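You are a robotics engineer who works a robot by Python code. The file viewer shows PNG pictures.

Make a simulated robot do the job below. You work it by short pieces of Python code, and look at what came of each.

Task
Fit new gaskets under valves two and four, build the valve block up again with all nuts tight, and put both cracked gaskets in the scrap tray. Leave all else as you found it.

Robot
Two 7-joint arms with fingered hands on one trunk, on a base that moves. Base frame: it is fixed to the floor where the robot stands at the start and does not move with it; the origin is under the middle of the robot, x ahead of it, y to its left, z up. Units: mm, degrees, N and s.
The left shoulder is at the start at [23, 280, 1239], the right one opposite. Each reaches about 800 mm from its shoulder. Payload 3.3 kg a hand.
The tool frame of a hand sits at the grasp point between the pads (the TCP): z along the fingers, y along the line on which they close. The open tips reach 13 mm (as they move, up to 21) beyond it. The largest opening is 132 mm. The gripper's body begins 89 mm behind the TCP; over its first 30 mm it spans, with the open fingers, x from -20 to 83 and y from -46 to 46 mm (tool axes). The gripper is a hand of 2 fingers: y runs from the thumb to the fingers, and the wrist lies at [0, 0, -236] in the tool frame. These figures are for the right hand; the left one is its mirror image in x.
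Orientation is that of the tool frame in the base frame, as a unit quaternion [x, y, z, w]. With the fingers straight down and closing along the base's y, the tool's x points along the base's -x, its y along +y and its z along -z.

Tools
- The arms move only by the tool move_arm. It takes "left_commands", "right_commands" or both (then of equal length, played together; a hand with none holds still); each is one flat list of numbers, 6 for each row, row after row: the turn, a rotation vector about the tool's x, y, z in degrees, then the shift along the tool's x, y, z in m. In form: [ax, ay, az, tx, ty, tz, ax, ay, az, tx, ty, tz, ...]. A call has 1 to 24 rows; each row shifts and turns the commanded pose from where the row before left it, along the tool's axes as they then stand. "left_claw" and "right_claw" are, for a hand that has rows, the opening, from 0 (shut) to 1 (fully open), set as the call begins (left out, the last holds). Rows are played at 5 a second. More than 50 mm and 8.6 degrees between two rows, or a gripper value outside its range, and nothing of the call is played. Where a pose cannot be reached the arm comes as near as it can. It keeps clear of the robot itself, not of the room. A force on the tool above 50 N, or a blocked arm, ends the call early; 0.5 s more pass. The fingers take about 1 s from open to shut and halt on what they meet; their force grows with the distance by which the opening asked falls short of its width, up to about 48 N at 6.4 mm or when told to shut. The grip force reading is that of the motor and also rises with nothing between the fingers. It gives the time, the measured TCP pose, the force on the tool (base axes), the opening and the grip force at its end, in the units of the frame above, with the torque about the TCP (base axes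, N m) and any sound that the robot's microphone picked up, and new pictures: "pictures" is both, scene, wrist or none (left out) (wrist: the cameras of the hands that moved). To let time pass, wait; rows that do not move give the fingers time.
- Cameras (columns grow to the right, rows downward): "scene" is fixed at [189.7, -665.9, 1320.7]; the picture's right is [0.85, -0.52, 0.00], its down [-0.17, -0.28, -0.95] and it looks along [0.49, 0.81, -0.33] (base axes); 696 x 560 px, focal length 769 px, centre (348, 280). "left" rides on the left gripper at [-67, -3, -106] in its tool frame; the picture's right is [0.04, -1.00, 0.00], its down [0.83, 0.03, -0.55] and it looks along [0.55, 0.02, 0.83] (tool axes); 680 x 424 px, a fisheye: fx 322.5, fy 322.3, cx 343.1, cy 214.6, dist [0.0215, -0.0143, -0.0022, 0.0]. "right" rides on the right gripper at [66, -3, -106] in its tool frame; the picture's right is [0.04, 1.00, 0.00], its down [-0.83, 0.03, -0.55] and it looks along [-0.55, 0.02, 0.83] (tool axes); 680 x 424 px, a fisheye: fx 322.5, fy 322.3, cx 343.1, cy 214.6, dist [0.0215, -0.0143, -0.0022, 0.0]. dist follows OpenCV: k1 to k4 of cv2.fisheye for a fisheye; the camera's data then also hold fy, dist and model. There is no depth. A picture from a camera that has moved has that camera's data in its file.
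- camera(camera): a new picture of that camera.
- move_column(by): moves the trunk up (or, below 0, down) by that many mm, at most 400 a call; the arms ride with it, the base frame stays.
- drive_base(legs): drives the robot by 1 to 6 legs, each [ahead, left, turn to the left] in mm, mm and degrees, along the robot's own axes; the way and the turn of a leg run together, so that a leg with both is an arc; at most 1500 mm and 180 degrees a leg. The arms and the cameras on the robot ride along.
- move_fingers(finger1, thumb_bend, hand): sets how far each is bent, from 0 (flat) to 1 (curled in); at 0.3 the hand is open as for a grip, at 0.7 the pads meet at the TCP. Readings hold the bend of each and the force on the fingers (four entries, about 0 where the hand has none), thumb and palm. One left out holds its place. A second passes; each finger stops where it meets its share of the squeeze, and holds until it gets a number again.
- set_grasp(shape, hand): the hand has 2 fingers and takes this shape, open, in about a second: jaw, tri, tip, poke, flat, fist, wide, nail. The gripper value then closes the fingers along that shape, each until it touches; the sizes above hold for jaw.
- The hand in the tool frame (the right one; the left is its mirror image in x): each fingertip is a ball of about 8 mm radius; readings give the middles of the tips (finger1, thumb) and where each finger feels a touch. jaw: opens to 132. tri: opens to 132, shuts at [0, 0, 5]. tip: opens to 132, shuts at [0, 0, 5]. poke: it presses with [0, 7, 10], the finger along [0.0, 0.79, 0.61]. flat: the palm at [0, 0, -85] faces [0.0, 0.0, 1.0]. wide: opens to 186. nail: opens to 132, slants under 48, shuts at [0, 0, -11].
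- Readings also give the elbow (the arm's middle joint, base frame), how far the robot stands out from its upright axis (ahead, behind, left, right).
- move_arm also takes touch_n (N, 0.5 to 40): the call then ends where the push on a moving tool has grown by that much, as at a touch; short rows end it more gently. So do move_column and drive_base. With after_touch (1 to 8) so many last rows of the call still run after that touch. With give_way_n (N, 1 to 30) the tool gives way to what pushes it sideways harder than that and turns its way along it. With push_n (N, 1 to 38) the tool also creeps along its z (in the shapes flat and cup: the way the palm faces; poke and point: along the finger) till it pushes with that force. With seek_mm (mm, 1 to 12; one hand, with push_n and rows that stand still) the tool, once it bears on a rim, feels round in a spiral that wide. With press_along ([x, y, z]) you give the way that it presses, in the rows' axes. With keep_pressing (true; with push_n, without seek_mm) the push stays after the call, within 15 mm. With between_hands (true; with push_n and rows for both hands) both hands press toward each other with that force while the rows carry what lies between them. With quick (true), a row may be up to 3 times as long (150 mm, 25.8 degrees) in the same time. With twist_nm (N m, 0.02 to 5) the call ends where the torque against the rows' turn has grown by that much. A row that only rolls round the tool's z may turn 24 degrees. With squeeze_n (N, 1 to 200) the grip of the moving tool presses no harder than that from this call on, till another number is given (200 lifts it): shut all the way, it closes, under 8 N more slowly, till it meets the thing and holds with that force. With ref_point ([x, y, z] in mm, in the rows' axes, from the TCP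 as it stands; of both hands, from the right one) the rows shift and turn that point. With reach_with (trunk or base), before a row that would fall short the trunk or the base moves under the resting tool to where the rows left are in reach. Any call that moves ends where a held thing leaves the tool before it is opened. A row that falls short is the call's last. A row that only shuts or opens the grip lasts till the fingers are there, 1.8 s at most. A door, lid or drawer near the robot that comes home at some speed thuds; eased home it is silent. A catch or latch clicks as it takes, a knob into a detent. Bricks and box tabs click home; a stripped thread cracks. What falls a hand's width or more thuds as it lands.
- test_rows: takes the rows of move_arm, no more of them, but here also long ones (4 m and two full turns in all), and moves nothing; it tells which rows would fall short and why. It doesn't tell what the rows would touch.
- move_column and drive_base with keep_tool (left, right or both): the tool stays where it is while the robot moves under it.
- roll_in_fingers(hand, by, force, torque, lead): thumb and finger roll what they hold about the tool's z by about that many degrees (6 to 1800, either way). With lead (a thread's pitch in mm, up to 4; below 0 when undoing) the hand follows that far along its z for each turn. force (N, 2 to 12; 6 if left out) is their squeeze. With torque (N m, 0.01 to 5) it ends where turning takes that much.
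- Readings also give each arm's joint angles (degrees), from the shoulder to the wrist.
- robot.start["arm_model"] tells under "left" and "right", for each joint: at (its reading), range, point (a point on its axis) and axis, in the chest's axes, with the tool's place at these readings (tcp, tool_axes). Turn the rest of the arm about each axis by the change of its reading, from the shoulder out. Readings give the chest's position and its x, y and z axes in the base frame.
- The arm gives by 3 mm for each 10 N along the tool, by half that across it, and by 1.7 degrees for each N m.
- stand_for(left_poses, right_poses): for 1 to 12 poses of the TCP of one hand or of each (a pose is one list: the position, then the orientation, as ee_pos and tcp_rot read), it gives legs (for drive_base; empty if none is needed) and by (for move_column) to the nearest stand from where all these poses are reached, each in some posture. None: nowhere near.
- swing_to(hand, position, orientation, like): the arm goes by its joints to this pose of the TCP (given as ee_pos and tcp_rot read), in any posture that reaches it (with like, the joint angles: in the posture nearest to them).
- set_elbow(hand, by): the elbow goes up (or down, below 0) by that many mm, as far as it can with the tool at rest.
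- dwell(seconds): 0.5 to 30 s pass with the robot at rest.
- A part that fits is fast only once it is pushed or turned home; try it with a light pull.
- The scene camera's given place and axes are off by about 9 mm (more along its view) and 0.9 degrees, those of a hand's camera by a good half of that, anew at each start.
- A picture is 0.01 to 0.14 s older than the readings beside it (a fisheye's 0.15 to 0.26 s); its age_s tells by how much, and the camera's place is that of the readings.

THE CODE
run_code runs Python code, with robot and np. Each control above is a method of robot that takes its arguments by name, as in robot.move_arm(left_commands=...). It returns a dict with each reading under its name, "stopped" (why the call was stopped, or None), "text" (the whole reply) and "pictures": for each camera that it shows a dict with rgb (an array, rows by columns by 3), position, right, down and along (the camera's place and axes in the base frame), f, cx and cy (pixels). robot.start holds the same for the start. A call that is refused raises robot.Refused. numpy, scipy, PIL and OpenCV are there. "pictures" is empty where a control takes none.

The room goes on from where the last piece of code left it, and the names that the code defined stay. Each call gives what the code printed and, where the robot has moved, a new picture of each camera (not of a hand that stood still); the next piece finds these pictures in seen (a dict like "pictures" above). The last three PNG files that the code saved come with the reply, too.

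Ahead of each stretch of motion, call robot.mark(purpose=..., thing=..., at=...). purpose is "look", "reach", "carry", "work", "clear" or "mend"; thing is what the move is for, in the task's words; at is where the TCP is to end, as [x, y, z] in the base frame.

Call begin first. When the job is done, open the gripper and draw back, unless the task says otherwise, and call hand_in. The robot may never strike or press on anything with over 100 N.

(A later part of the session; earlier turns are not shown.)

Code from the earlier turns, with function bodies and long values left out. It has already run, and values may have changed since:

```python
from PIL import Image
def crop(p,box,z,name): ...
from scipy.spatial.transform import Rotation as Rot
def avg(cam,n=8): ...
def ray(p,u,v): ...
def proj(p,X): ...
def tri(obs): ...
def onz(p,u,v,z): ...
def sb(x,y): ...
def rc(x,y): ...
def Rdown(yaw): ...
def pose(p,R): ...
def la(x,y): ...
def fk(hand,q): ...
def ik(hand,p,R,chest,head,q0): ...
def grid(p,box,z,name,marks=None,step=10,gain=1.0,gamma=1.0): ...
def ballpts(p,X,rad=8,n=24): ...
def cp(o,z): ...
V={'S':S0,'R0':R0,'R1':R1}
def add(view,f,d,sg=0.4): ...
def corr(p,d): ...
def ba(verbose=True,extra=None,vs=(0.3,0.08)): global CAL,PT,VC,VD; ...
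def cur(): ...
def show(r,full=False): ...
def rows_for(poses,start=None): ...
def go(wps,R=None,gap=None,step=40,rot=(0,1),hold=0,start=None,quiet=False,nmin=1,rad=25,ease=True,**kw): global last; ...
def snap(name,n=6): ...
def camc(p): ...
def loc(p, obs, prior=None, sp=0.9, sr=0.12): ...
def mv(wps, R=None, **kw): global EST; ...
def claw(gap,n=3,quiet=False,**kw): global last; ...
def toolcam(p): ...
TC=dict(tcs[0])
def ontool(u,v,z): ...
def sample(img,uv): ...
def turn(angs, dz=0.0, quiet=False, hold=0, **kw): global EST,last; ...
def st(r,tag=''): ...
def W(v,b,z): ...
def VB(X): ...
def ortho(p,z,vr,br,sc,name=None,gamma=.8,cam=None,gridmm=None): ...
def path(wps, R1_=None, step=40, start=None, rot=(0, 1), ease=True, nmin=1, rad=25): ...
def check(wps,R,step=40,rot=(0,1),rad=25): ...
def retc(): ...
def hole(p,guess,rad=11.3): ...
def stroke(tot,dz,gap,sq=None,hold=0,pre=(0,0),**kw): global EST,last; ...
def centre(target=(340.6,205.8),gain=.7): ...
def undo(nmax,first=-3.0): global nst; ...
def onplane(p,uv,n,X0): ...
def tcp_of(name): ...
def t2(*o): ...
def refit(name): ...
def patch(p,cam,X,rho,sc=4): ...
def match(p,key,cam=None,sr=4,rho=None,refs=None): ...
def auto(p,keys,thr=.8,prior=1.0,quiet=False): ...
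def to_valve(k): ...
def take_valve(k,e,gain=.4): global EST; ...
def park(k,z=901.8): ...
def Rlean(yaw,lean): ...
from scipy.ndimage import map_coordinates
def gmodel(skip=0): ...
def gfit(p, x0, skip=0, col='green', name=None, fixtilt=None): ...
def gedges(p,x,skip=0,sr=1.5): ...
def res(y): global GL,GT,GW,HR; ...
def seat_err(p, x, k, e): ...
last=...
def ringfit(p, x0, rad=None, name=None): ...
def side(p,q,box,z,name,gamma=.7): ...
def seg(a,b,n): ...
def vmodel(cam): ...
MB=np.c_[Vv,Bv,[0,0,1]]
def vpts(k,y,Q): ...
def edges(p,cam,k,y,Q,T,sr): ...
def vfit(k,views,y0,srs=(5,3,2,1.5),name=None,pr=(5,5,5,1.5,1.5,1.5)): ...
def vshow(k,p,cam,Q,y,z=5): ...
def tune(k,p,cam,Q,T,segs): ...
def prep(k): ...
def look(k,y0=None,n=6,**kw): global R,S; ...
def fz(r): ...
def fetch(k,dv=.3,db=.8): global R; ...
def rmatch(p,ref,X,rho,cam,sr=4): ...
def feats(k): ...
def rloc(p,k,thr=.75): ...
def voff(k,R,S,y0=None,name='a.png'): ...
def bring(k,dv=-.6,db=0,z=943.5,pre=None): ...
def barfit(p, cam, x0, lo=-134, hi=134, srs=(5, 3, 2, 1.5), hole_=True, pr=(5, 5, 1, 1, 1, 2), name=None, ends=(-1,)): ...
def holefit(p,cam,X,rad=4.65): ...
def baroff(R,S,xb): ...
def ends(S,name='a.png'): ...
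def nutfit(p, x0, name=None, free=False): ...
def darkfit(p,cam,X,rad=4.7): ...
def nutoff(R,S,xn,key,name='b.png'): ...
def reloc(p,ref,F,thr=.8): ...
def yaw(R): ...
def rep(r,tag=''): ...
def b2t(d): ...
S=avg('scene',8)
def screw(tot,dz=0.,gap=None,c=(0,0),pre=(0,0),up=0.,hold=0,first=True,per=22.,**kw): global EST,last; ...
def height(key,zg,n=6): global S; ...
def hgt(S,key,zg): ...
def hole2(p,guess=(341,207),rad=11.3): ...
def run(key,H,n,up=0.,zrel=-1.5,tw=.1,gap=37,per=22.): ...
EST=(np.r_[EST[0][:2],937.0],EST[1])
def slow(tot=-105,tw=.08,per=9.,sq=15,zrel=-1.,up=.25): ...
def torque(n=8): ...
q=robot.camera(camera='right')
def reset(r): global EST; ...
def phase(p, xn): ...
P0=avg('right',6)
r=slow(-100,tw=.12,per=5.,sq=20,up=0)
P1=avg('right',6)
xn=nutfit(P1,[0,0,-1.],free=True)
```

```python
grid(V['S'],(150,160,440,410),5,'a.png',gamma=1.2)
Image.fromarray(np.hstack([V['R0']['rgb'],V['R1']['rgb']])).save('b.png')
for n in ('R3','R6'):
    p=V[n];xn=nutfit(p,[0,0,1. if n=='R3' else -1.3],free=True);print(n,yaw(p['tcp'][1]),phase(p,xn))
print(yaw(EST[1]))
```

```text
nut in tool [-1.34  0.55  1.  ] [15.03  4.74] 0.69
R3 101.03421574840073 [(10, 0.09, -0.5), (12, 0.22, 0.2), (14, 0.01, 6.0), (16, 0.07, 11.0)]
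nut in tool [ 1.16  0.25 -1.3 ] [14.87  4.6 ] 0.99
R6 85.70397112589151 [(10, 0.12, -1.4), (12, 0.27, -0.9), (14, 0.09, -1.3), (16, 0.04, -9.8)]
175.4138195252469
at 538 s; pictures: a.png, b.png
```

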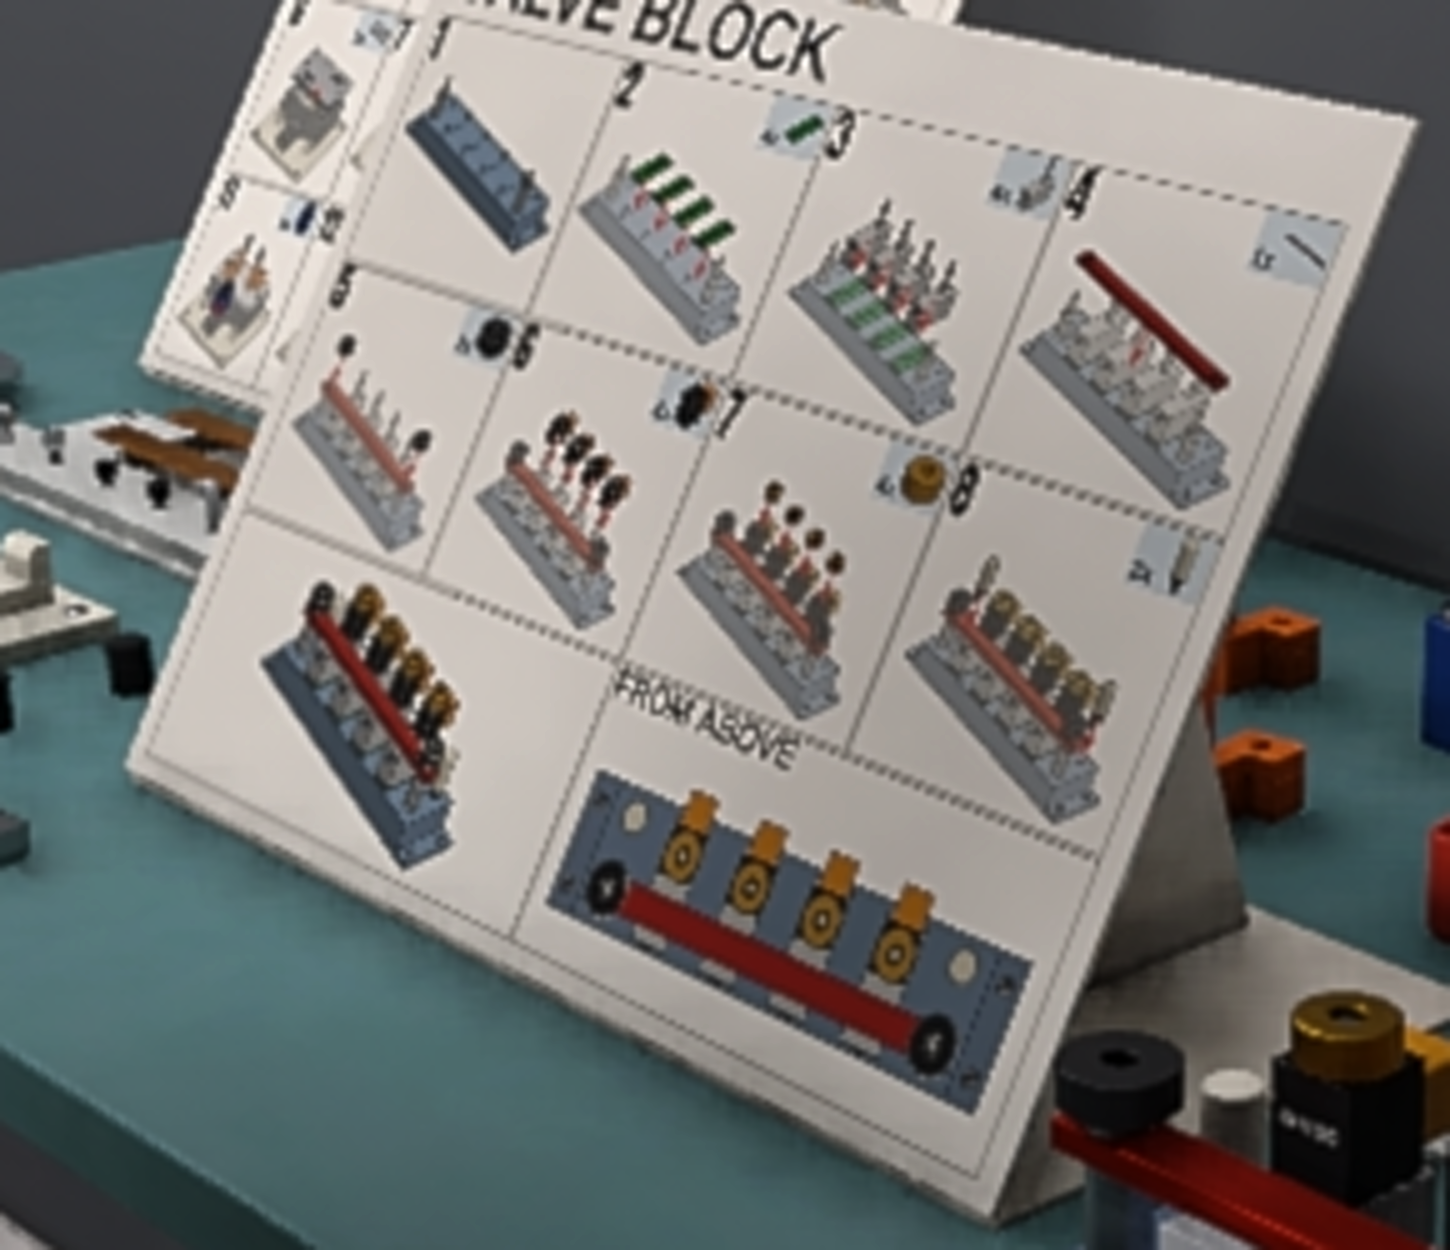

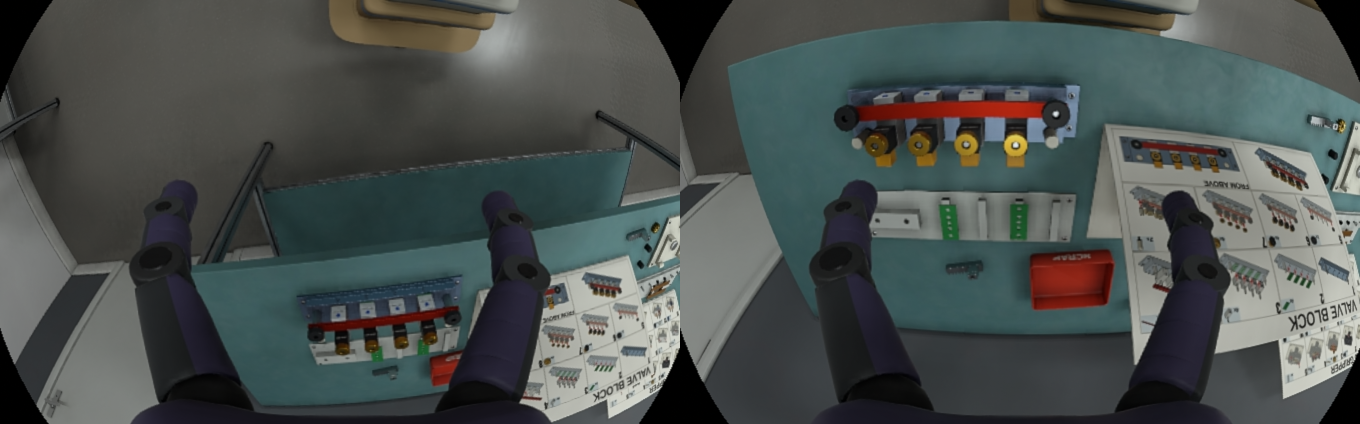

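```python
y0=yaw(EST[1])
r=screw(-48,dz=-.1,first=False,per=3.,twist_nm=.08,hold=0);rep(r);reset(r)
P2=avg('right',6);xn=nutfit(P2,[0,0,-1.],free=True);print('hand turned',y0-yaw(EST[1]),phase(P2,xn));print(r['right_moment'],r['right_touch'],r['right_finger forces'])
print(height('nutL',938))
side(P1,P2,(280,150,400,260),6,'a.png',gamma=.5)
```

```text
t 539.5 pos [  0.6 117.8 935.1] est [  0.7 118.  934.7] yaw 165.9/127.4 F [0.7 2.4 0. ] Mz 0.11 gap 24.7 stopped in row 4 (right hand): the torque grew by the amount asked; the commanded pose is now the measured one ['stopped in row 4 (right hand): the torque grew by the amount asked; the commanded pose is now the measured one']
nut in tool [-0.65 -0.34 -1.  ] [14.91  4.6 ] 1.01
hand turned 9.550321221814585 [(10, 0.15, -13.4), (12, 0.25, -12.7), (14, 0.08, -10.5), (16, 0.08, -5.4)]
[0.01, -0.01, 0.11] [[0.1, 13.8, 4.9], [-0.1, -14.9, 3.7]] [17.1, 0.0, 0.0, 0.1, 19.4, 0.0]
(938.0, array([373.1, 371.1]), 18.8)
at 539 s; pictures: scene, right, a.png
```

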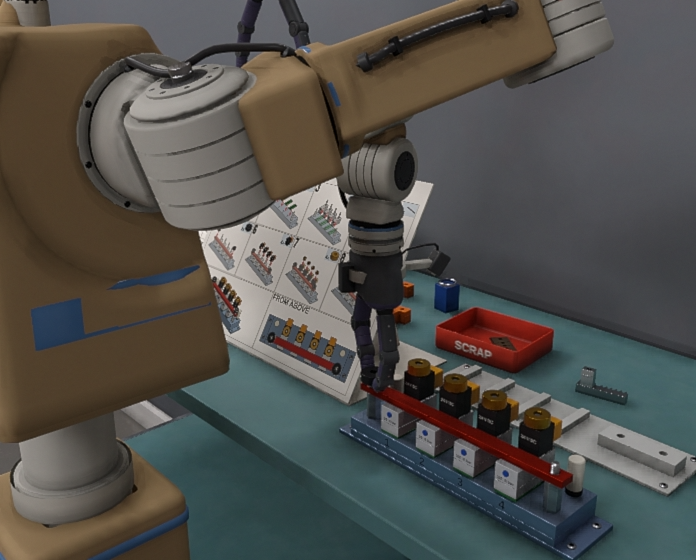

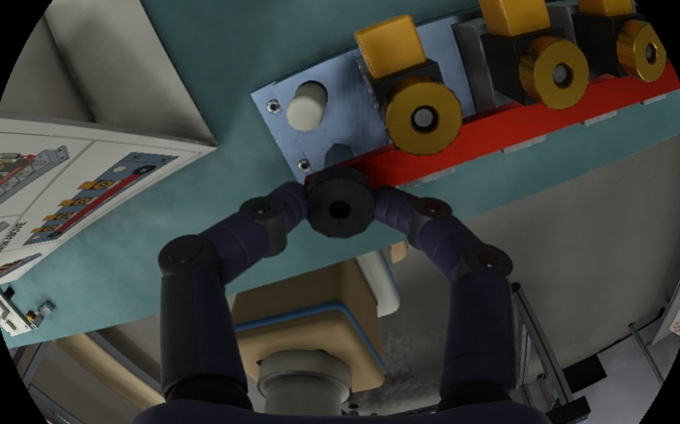

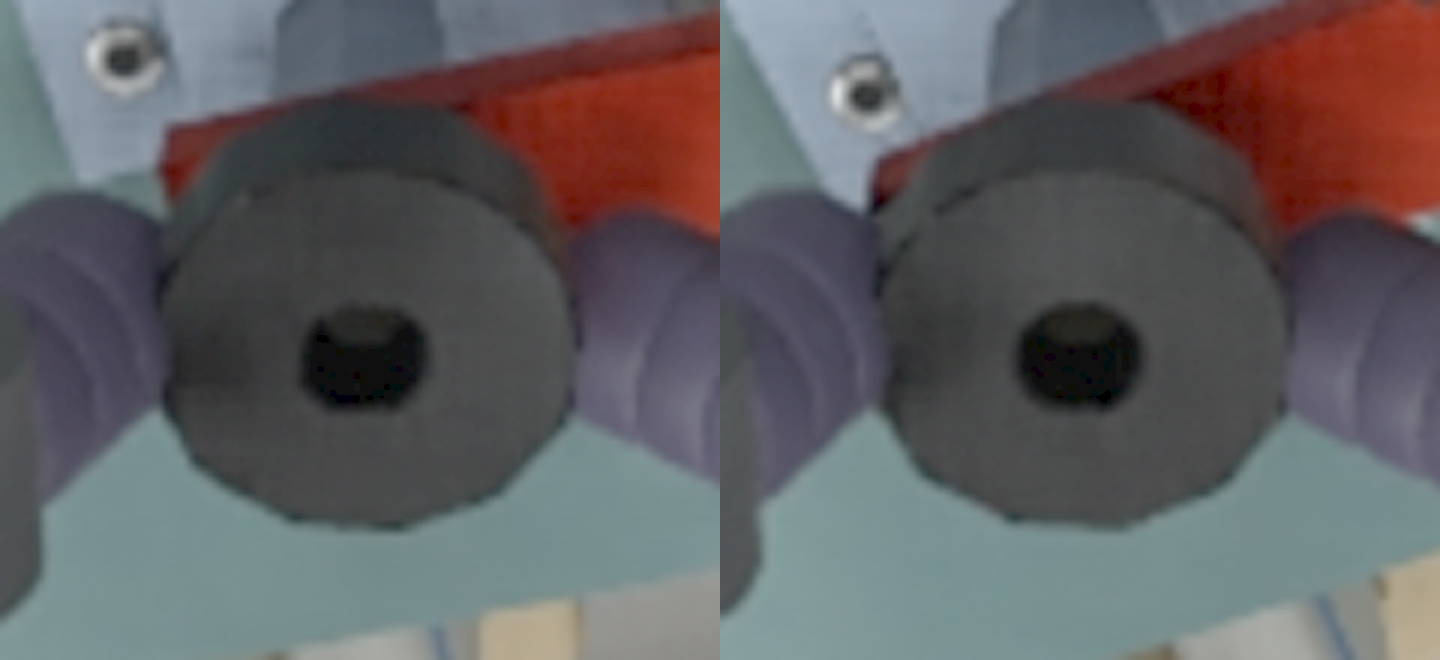

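```python
def ph12(p):
    import io,contextlib
    with contextlib.redirect_stdout(io.StringIO()): xn=nutfit(p,[0,0,-1.],free=True)
    return phase(p,xn)[1][2]
def cinch(nmax,lim=.19,stepd=5.):
    ph=ph12(avg('right',4));tot=0;y0=yaw(Rot.from_quat(last['right_tcp_rot']));slip=0
    for i in range(nmax):
        r=screw(-stepd,first=False,per=2.6,twist_nm=.15)
        if r['stopped']: reset(r)
        p2=ph12(avg('right',3));slip+=(ph-p2+15)%30-15;ph=p2;yy=yaw(Rot.from_quat(r['right_tcp_rot']))
        print('hand %.1f slip %.1f nut %.1f'%(y0-yy,slip,y0-yy-slip),'Mz',r['right_moment'][2],'F',r['right_contact_force'],r['stopped'],[l for l in r['text'].split('\n') if not l.startswith(('left_','right_','t:','trunk','robot x','stands','chest','right joints'))])
        if r['stopped'] or r['right_moment'][2]>=lim: break
cinch(3)
```

```text
hand 4.7 slip 2.9 nut 1.8 Mz 0.2 F [0.0, 1.6, 0.8] None []
at 540 s; pictures: scene, right
```

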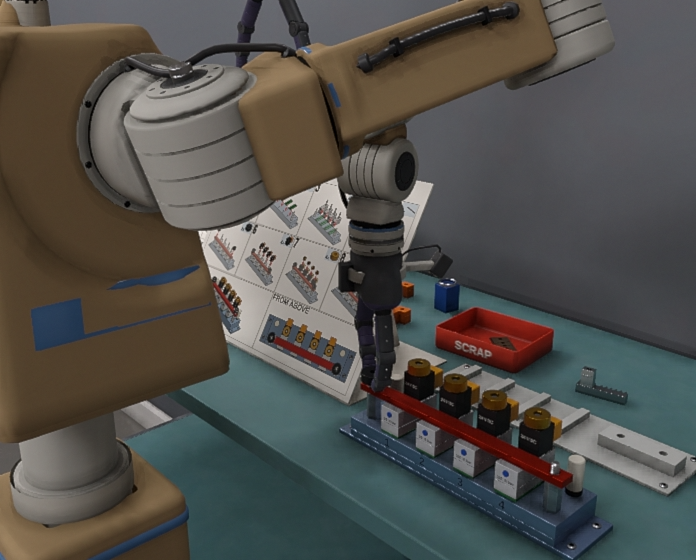

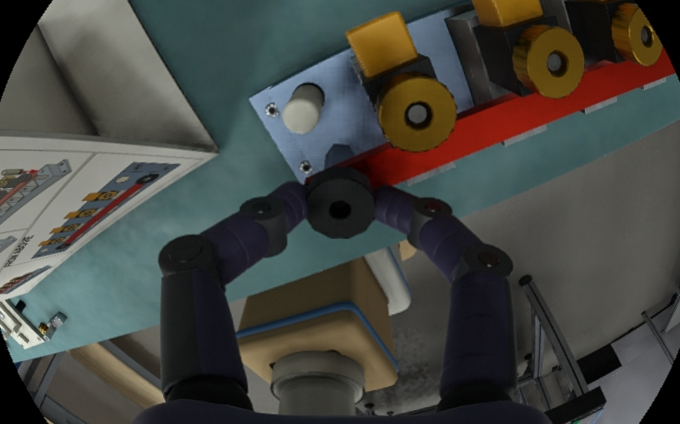

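```python
robot.mark(purpose="clear",thing="left clamp nut",at=list(map(float,np.r_[EST[0][:2],980])))
claw(40,n=1,quiet=True);reset_p=np.array(last['right_ee_pos'])
p=EST[0].copy();RR=Rdown(116);print(yaw(RR),VB(p),VB(reset_p))
g=W(94.6,-245.0,884)
robot.mark(purpose="reach",thing="right clamp nut",at=list(map(float,W(94.8,-245,866.8))))
wp=[np.r_[p[:2],990],np.r_[g[:2],990],g]
if check(wp,RR,step=42,rot=(.1,.85),rad=20):
    r=mv(wp,R=RR,step=42,rot=(.1,.85),hold=2,rad=20,quiet=True);rep(r)
    R=snap('tmp',6);V.pop('tmp')
    xn=nutfit(R,[0,0,17.3],free=True,name='a.png')
    print(height('nutL',938,10));side(V['S'],S,(348,350,400,400),12,'b.png',gamma=.55)
```

```text
116.00000000000001 [  0.64567138 117.83478273 935.1       ] [  1.0383655  117.75868198 934.6       ]
every row is in reach
 t 545.2 pos [  94.8 -245.   886.3] est [  94.6 -245.   884. ] yaw 116.1/116.0 F [ 0.2  0.1 -0.3] Mz -0.01 gap 40.2 None []
nut in tool [ 1.02 -1.39 17.3 ] [14.98  4.71] 1.02
(937.85, array([373.5, 371.2]), 26.0)
at 545 s; pictures: scene, right, a.png, b.png
```

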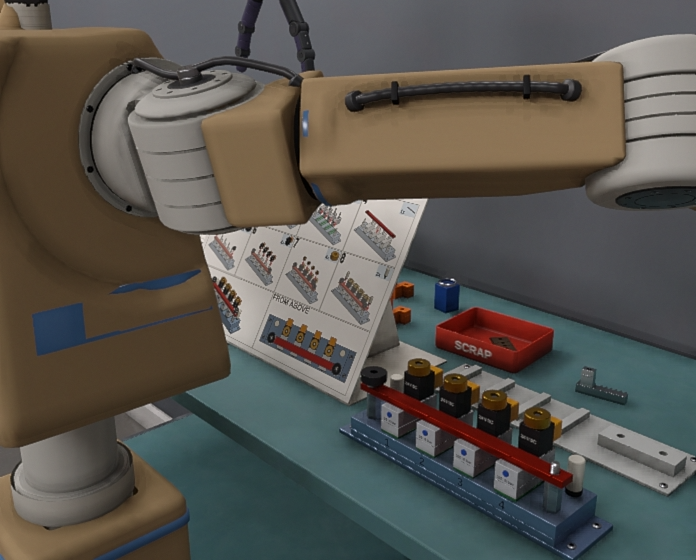

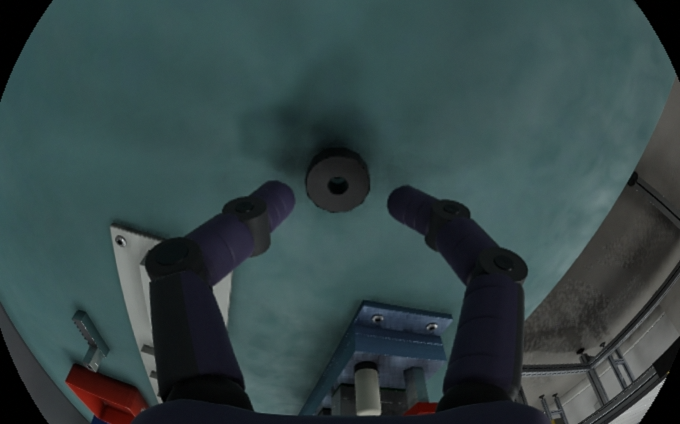

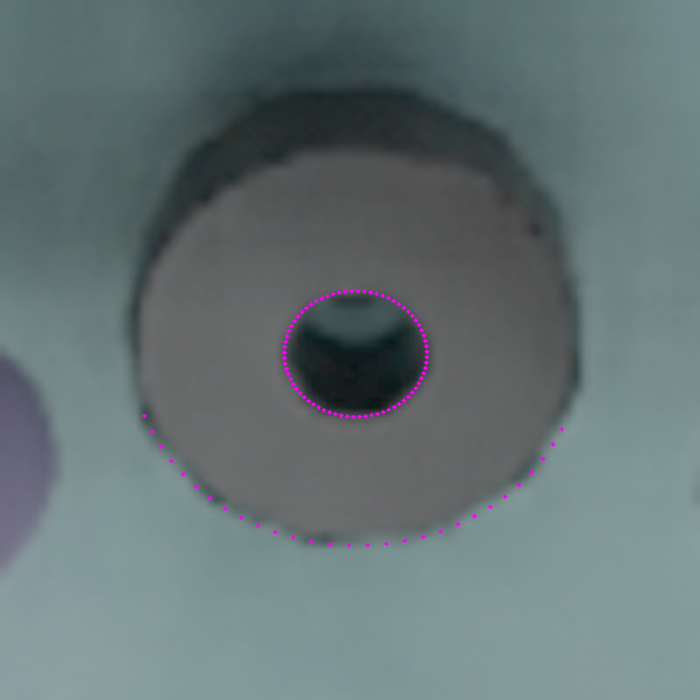

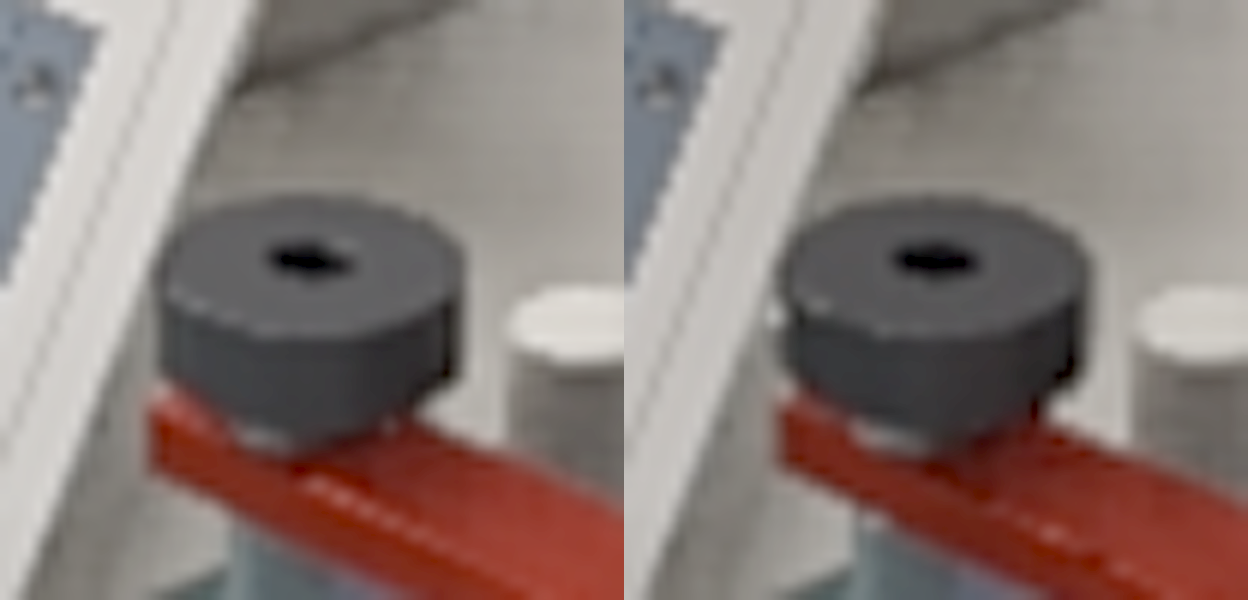

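```python
g=EST[0]+EST[1].apply([.3,-1.2,0]);g[2]=866.4
r=mv([g],step=7,hold=2,quiet=True);rep(r)
R=snap('tmp',6);V.pop('tmp')
xn=nutfit(R,[0,0,-.3],free=True);print(hole2(R))
```

```text
t 546.8 pos [  95.2 -243.7  869.2] est [  95.8 -245.   866.4] yaw 116.1/116.0 F [ 0.2 -0.3  0.1] Mz 0.0 gap 40.2 None []
nut in tool [ 3.4  0.6 -0.3] [14.63  4.65] 0.83
[342.2      199.2        0.452447]
at 547 s; pictures: scene, right
```

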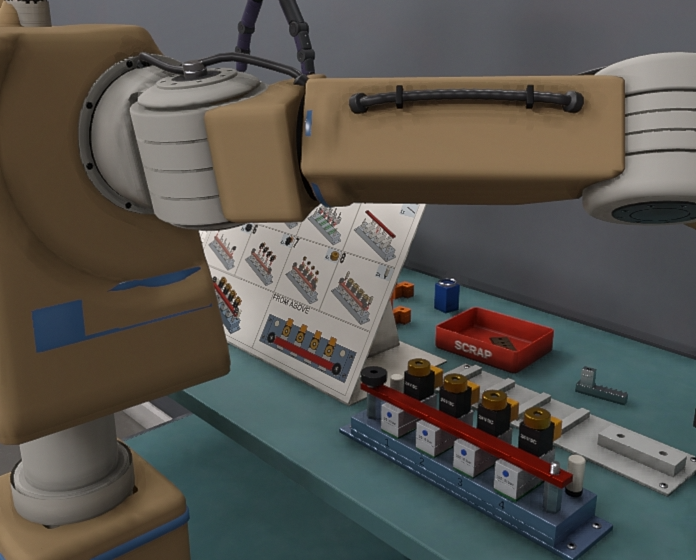

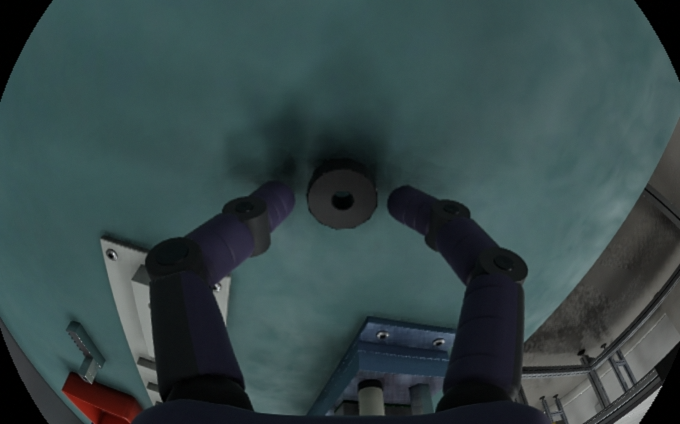

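```python
EST=(EST[0]+[0,0,2.4],EST[1])
r=mv([EST[0]+EST[1].apply([1.3,.2,2.3])],step=3,hold=2,quiet=True);rep(r)
R=snap('tmp',6);V.pop('tmp')
xn=nutfit(R,[0,0,-.3],free=True);print(hole2(R))
```

```text
t 547.5 pos [  96.2 -245.7  867.3] est [  96.  -246.3  866.5] yaw 116.1/116.0 F [-0.1 -0.1 -0.2] Mz -0.02 gap 40.2 None []
nut in tool [ 0.29  0.15 -0.3 ] [14.97  4.79] 0.97
[340.8        205.6          0.45894894]
at 548 s; pictures: scene
```

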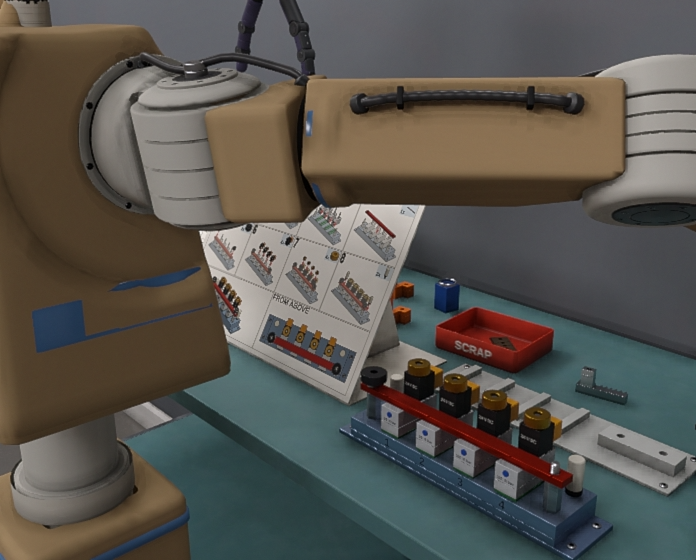

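```python
r=claw(0,n=3,squeeze_n=15,quiet=True);rep(r)
assert 22<r['right_finger_gap']<30
robot.mark(purpose="carry",thing="right clamp nut",at=list(map(float,W(0,-120.3,942))))
p=EST[0].copy();g=W(.3,-120.4,950.5)
r=mv([np.r_[p[:2],978],np.r_[g[:2],978],g],step=36,hold=3,rad=22,quiet=True);rep(r)
R=snap('tmp',8);V.pop('tmp');S=avg('scene',8)
xn=nutfit(R,[0,0,-.3],free=True,name='a.png')
e=auto(R,['h1','h2','pl','pl2','pl3','scrR1','scrR2','silR','b4','b3','b2','mFR','mRR'],thr=.8,prior=None)
o=nutoff(R,S,xn,'studR');REFR=R
```

```text
t 549.1 pos [  96.1 -245.7  867.3] est [  96.  -246.3  866.5] yaw 116.1/116.0 F [-0.1 -0.1  0.1] Mz 0.01 gap 26.0 None []
 t 551.8 pos [   0.6 -118.2  949.3] est [   0.3 -120.4  950.5] yaw 116.0/116.0 F [-0.1  0.  -0.8] Mz -0.01 gap 25.8 None []
nut in tool [-0.84  1.34 -0.3 ] [14.91  4.69] 0.73
   h1 [ 91.5 121.8] 0.99 [-0.2 -1.4] R32
   h2 [93.1 55.9] 0.99 [-0.1 -1.2] R17
   pl [144.9  29.7] 0.91 [ 0.6 -1.2] R17
   pl2 [74.7 24.6] 0.96 [-0.5 -1.6] R17
   pl3 [104.4 307.3] 0.75 [-0.3 -1.9] R35
   scrR1 [362.8  97.3] 0.94 [ 0.7 -2.2] R27
   scrR2 [296.4  78.1] 0.88 [ 0.6 -1.8] R17
   silR [262.1 155.3] 0.57 [2.6 0.4] R17
   b4 [255.4 265.7] 0.33 [ 0.  -2.1] R27
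   b3 [245. 328.] 0.57 [-0.2 -3.1] R27
   b2 [239.7 369.5] 0.52 [-0.5 -3.1] R22
   mFR [382.  127.6] 0.95 [ 0.5 -2.4] R27
   mRR [264.1  94.7] 0.99 [ 0.3 -2. ] R17
offset from reading [-0.74  1.39  0.57 -0.09 -0.08  0.14] res [-0.  -0.6 -0.2 -0.7  1.1 -0.8 -1.   0.8  0.2  0.7  0.4 -0.  -0.7  0.8 -0.2  0.3]
fit [   0.2 -116.7  949.9] est [   0.3 -120.4  950.5]
nut top minus stud tip: hand [-1.25  2.2  19.22] rays [-0.82  0.88 21.46] [-0.5  -1.11 20.23] scene px [557.6 444.6] 11.2
at 552 s; pictures: scene, right, a.png, b.png
```

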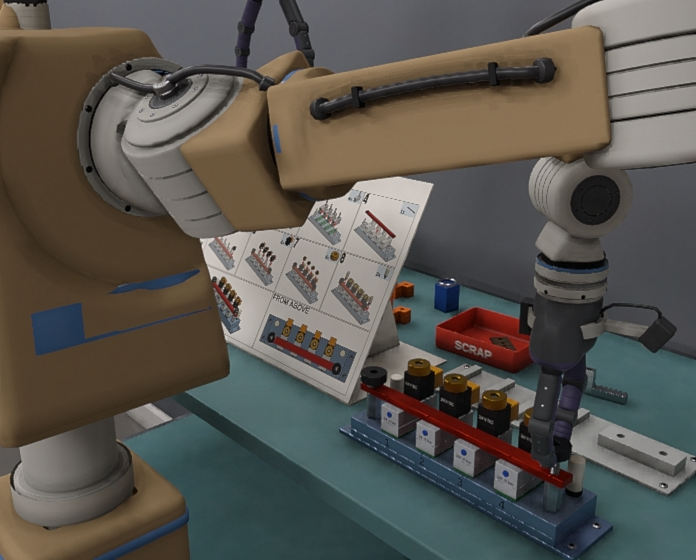

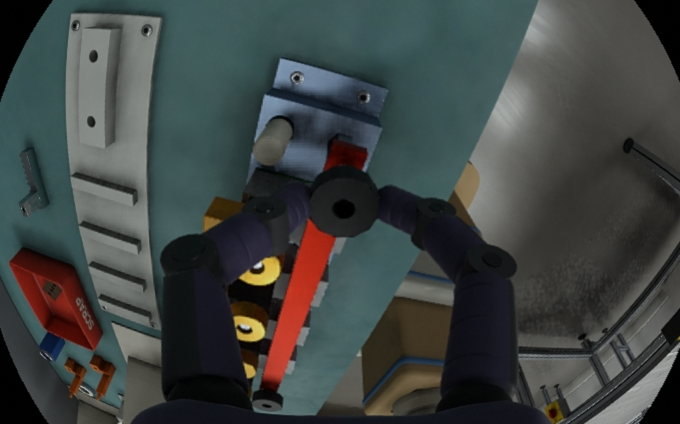

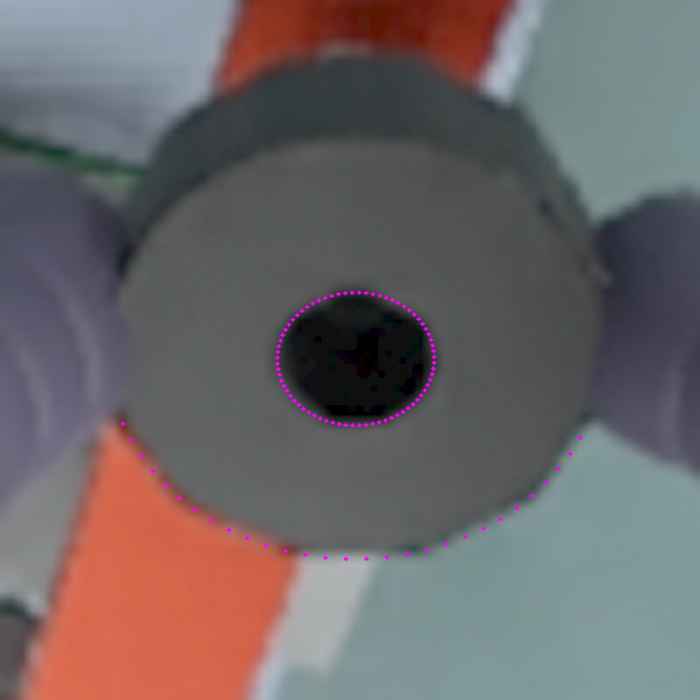

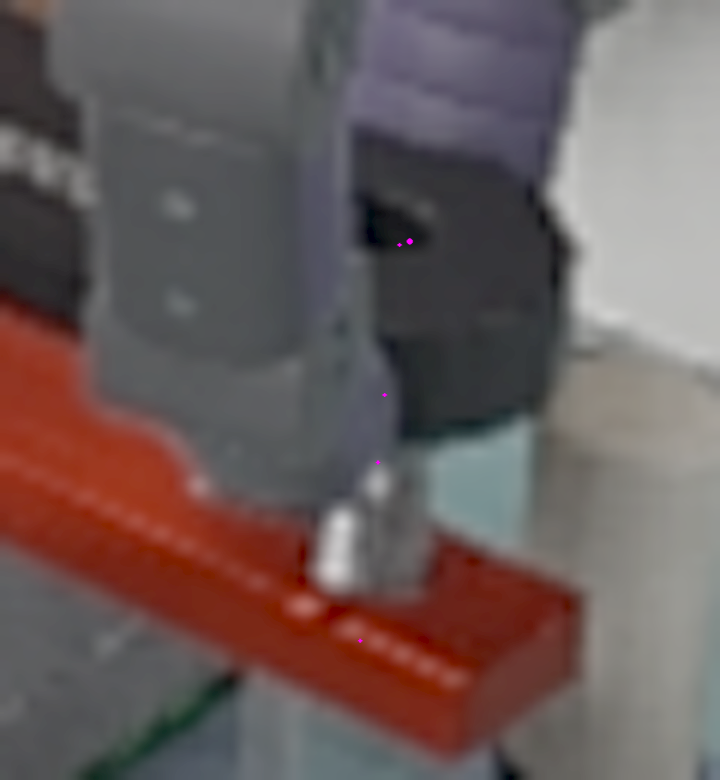

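```python
r=mv([EST[0]+MB@[.9,-1.4,-1.]],step=1.5,hold=3,quiet=True);rep(r)
KR=['h1','h2','pl','pl2','scrR1','scrR2','mFR','mRR']
R=snap('tmp',8);V.pop('tmp');S=avg('scene',8)
xn=nutfit(R,[0,0,-.3],free=True)
e=auto(R,KR,thr=.8,prior=None,quiet=True)
o=nutoff(R,S,xn,'studR')
```

```text
t 552.9 pos [   0.3 -121.3  947.8] est [   1.2 -121.8  949.5] yaw 116.0/116.0 F [0.2 0.1 0.1] Mz 0.01 gap 25.8 None []
nut in tool [-0.83  1.38 -0.3 ] [14.9   4.69] 0.72
offset from reading [ 0.06 -0.09  0.    0.01 -0.07  0.09] res [-0.2 -0.5 -0.2 -0.7  1.2 -0.8 -1.   1.1  0.3  0.3  0.4  0.1 -1.   0.5  0.1 -0.1]
fit [   0.3 -121.4  947.8] est [   1.2 -121.8  949.5]
nut top minus stud tip: hand [ 0.33  0.21 18.81] rays [ 0.75 -1.08 20.99] [ 1.09 -3.32 19.6 ] scene px [560.7 445.5] 12.1
at 553 s; pictures: scene, b.png
```

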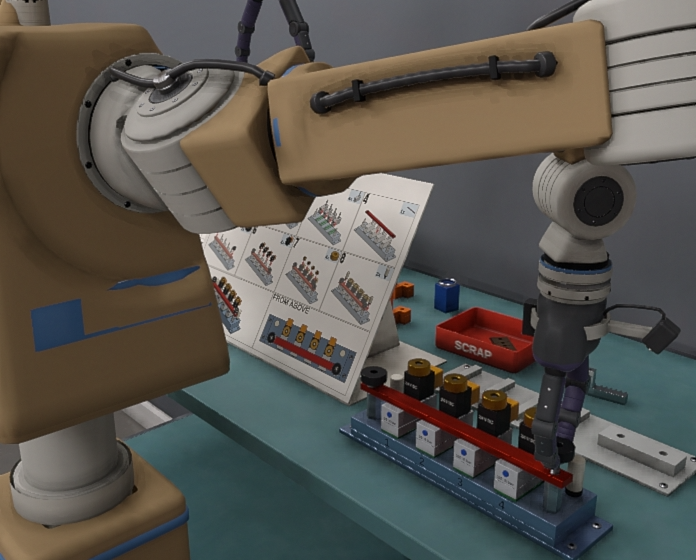

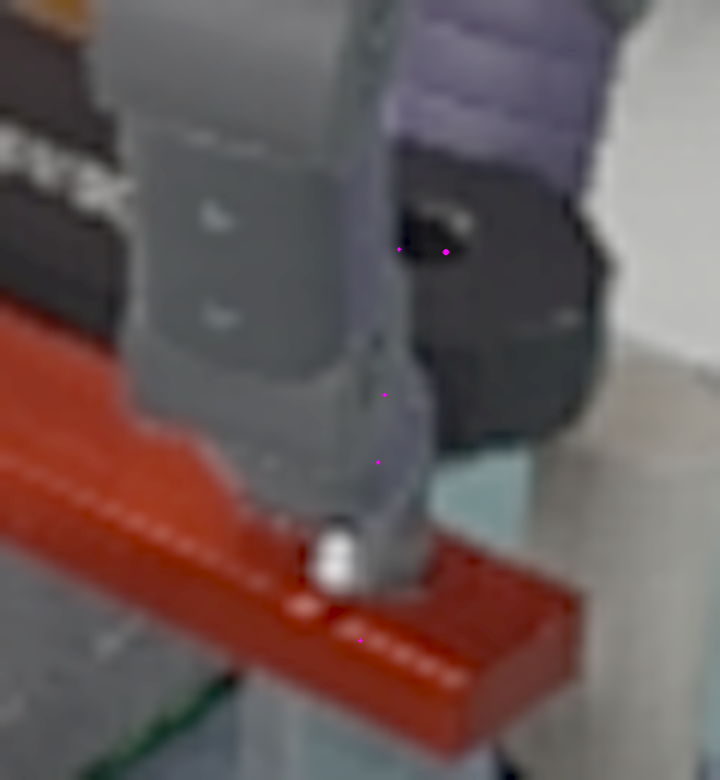

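```python
r=mv([EST[0]+MB@[-.2,.2,-9.5]],step=2.0,hold=2,quiet=True,touch_n=4);rep(r)
R=snap('tmp',8);V.pop('tmp');S=avg('scene',8)
xn=nutfit(R,[0,0,-.3],free=True,name='a.png')
e=auto(R,KR,thr=.8,prior=None,quiet=True)
o=nutoff(R,S,xn,'studR')
```

```text
t 554.9 pos [   1.4 -121.5  940.5] est [   1.  -121.6  940. ] yaw 116.0/116.0 F [-1.   1.1  2. ] Mz -0.02 gap 25.7 None []
nut in tool [-1.13  1.52 -0.3 ] [14.96  4.73] 0.93
offset from reading [-0.12  1.29 -0.62 -0.05 -0.04  0.08] res [ 0.3 -0.6 -0.  -0.5  1.1 -0.7 -1.   1.2  0.   0.5  0.4 -0.1 -1.   0.5 -0.1  0.1]
fit [   1.6 -120.2  939.9] est [   1.  -121.6  940. ]
nut top minus stud tip: hand [-0.18  0.52 11.24] rays [ 0.38 -1.18 14.1 ] [ 0.68 -3.31 12.77] scene px [559.7 452.2] 12.2
at 555 s; pictures: scene, right, a.png, b.png
```

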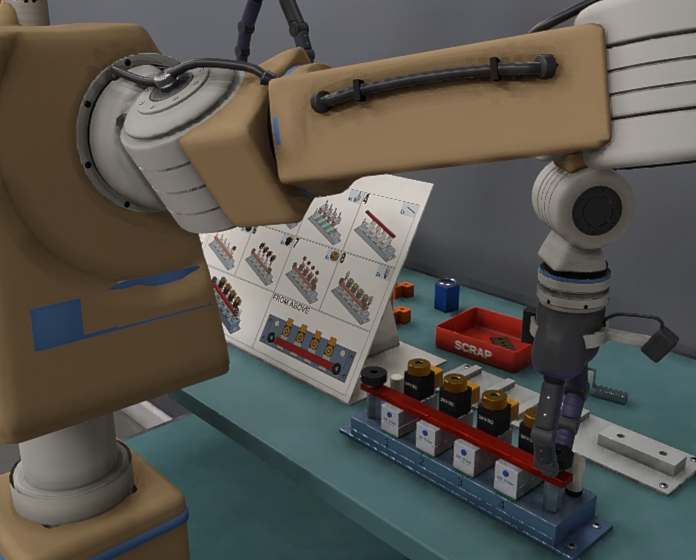

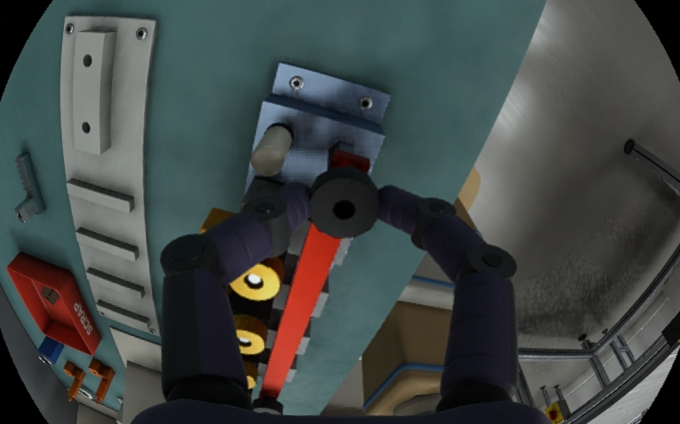

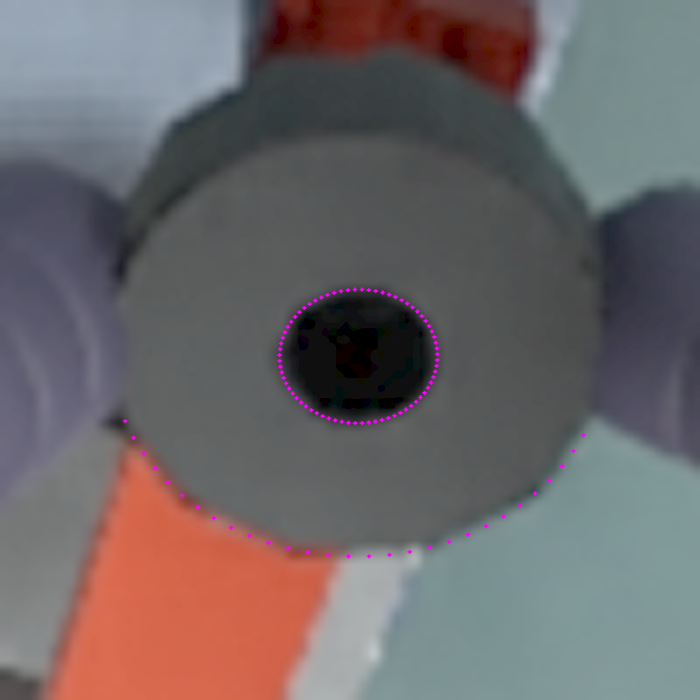

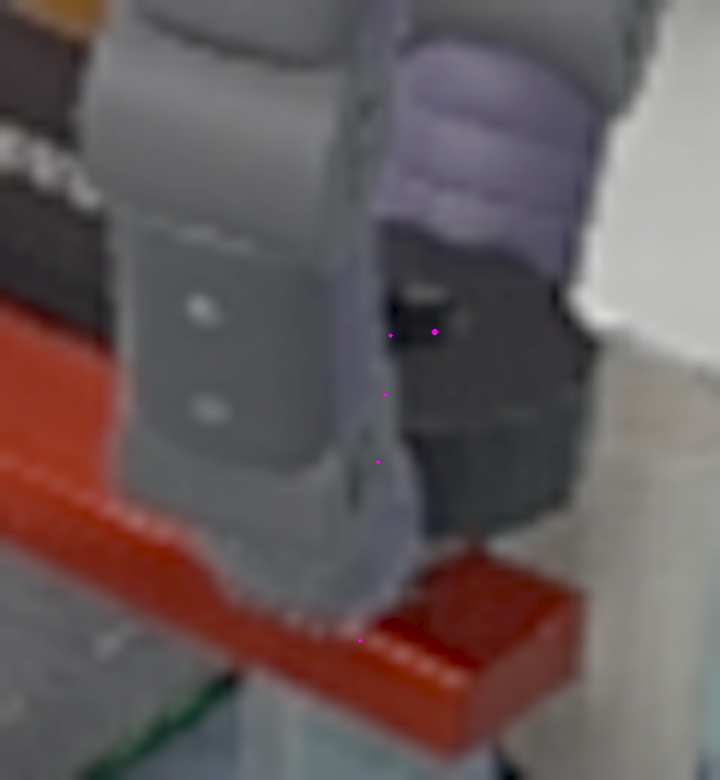

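```python
robot.mark(purpose="work",thing="right clamp nut",at=list(map(float,W(0,-120.3,936.5))))
r=screw(-105,c=(-.2,1.3),pre=b2t([-.3,.3]),hold=2,push_n=3,twist_nm=.1);rep(r)
if r['stopped']: reset(r)
R=snap('tmp',4);V.pop('tmp')
xn=nutfit(R,[0,0,-1.],free=True,name='a.png');print(height('nutR',942.5))
grid(S,(525,425,585,490),12,'b.png',gamma=.55)
```

```text
t 556.7 pos [  -0.4 -121.6  940.9] est [  -0.8 -122.7  940. ] yaw 10.8/11.0 F [2.  1.2 2.2] Mz 0.04 gap 25.7 None []
nut in tool [-0.48  1.57 -1.  ] [15.3   4.61] 1.07
(941.55, array([556.4, 451.7]), 14.9)
at 557 s; pictures: scene, right, a.png, b.png
```

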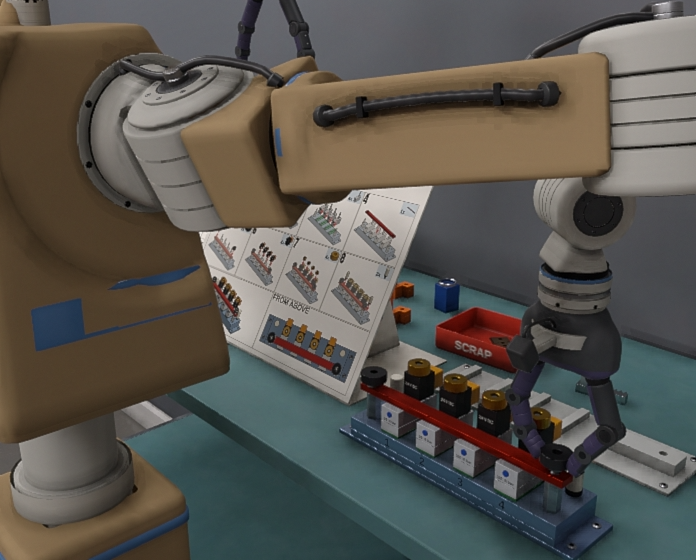

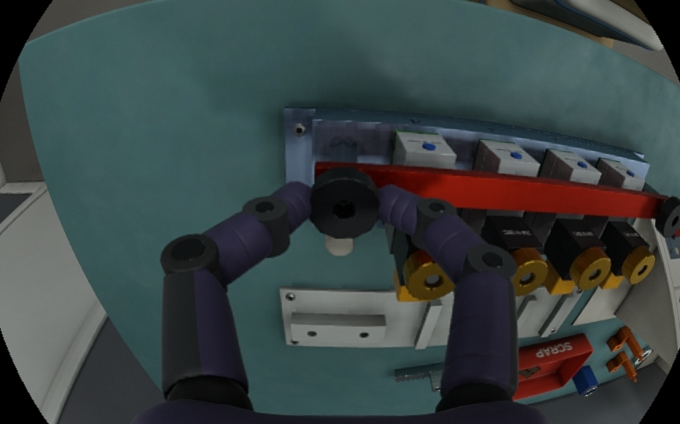

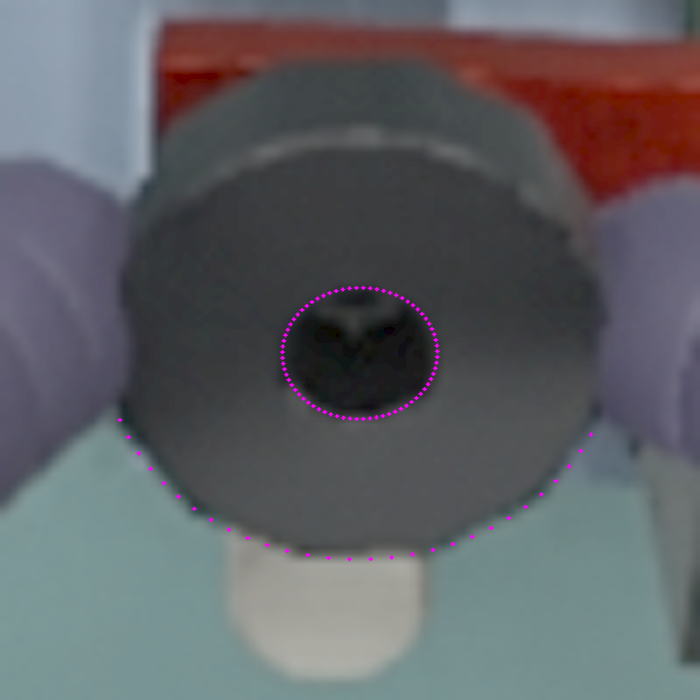

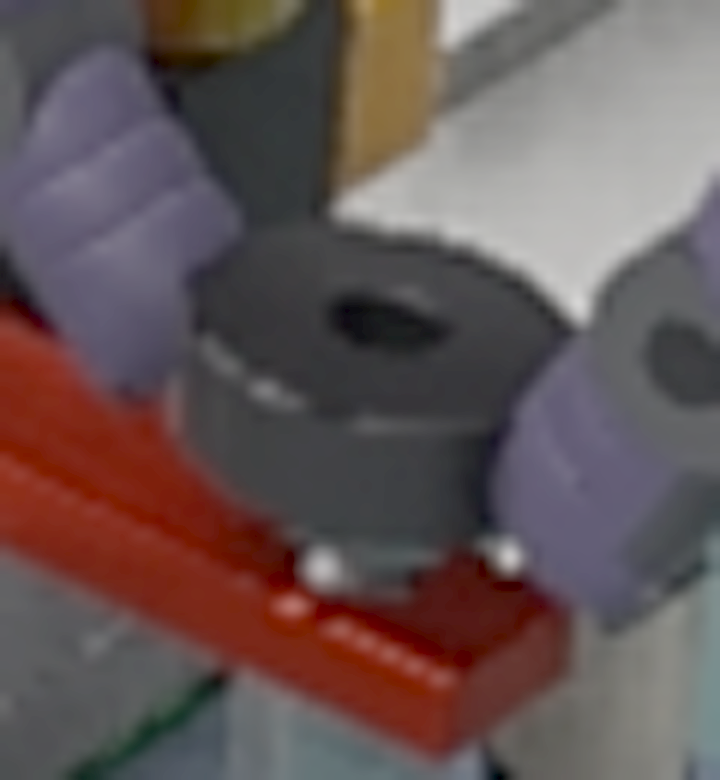

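```python
HR_=[941.55]
r=screw(105,dz=.6,gap=37,pre=b2t([.7,1.1]),hold=1);rep(r,'back')
h=hole2(robot.camera(camera='right')['pictures']['right']);xn=ontool(h[0],h[1],-1.);e=np.clip([xn[0]*.4,(xn[1]-.4)*.6],-1,1);print(h,xn,e)
r=screw(-105,gap=0,pre=e,up=.3,hold=1,squeeze_n=15,push_n=2.5,twist_nm=.1);rep(r,'fwd')
if r['stopped']: reset(r)
print(height('nutR',941.2),nutfit(avg('right',3),[0,0,-1.],free=True))
```

```text
back t 558.3 pos [  -0.8 -122.3  939.1] est [  -0.1 -121.6  940.6] yaw 116.0/116.0 F [0.2 0.2 0.1] Mz 0.04 gap 37.3 None []
[341.2        210.6          0.50092471] [-1.23832431  0.46350742 -1.        ] [-0.49532973  0.03810445]
fwd t 561.4 pos [  -0.3 -119.6  938.1] est [  -0.3 -121.2  940.9] yaw 11.0/11.0 F [ 1.7 -1.2  1.4] Mz 0.05 gap 26.9 None []
nut in tool [-1.3   0.14 -1.  ] [15.29  4.83] 1.29
(941.3, array([556.5, 451.9]), 15.9) [-1.30058296  0.14249415 -1.        ]
at 561 s; pictures: scene
```

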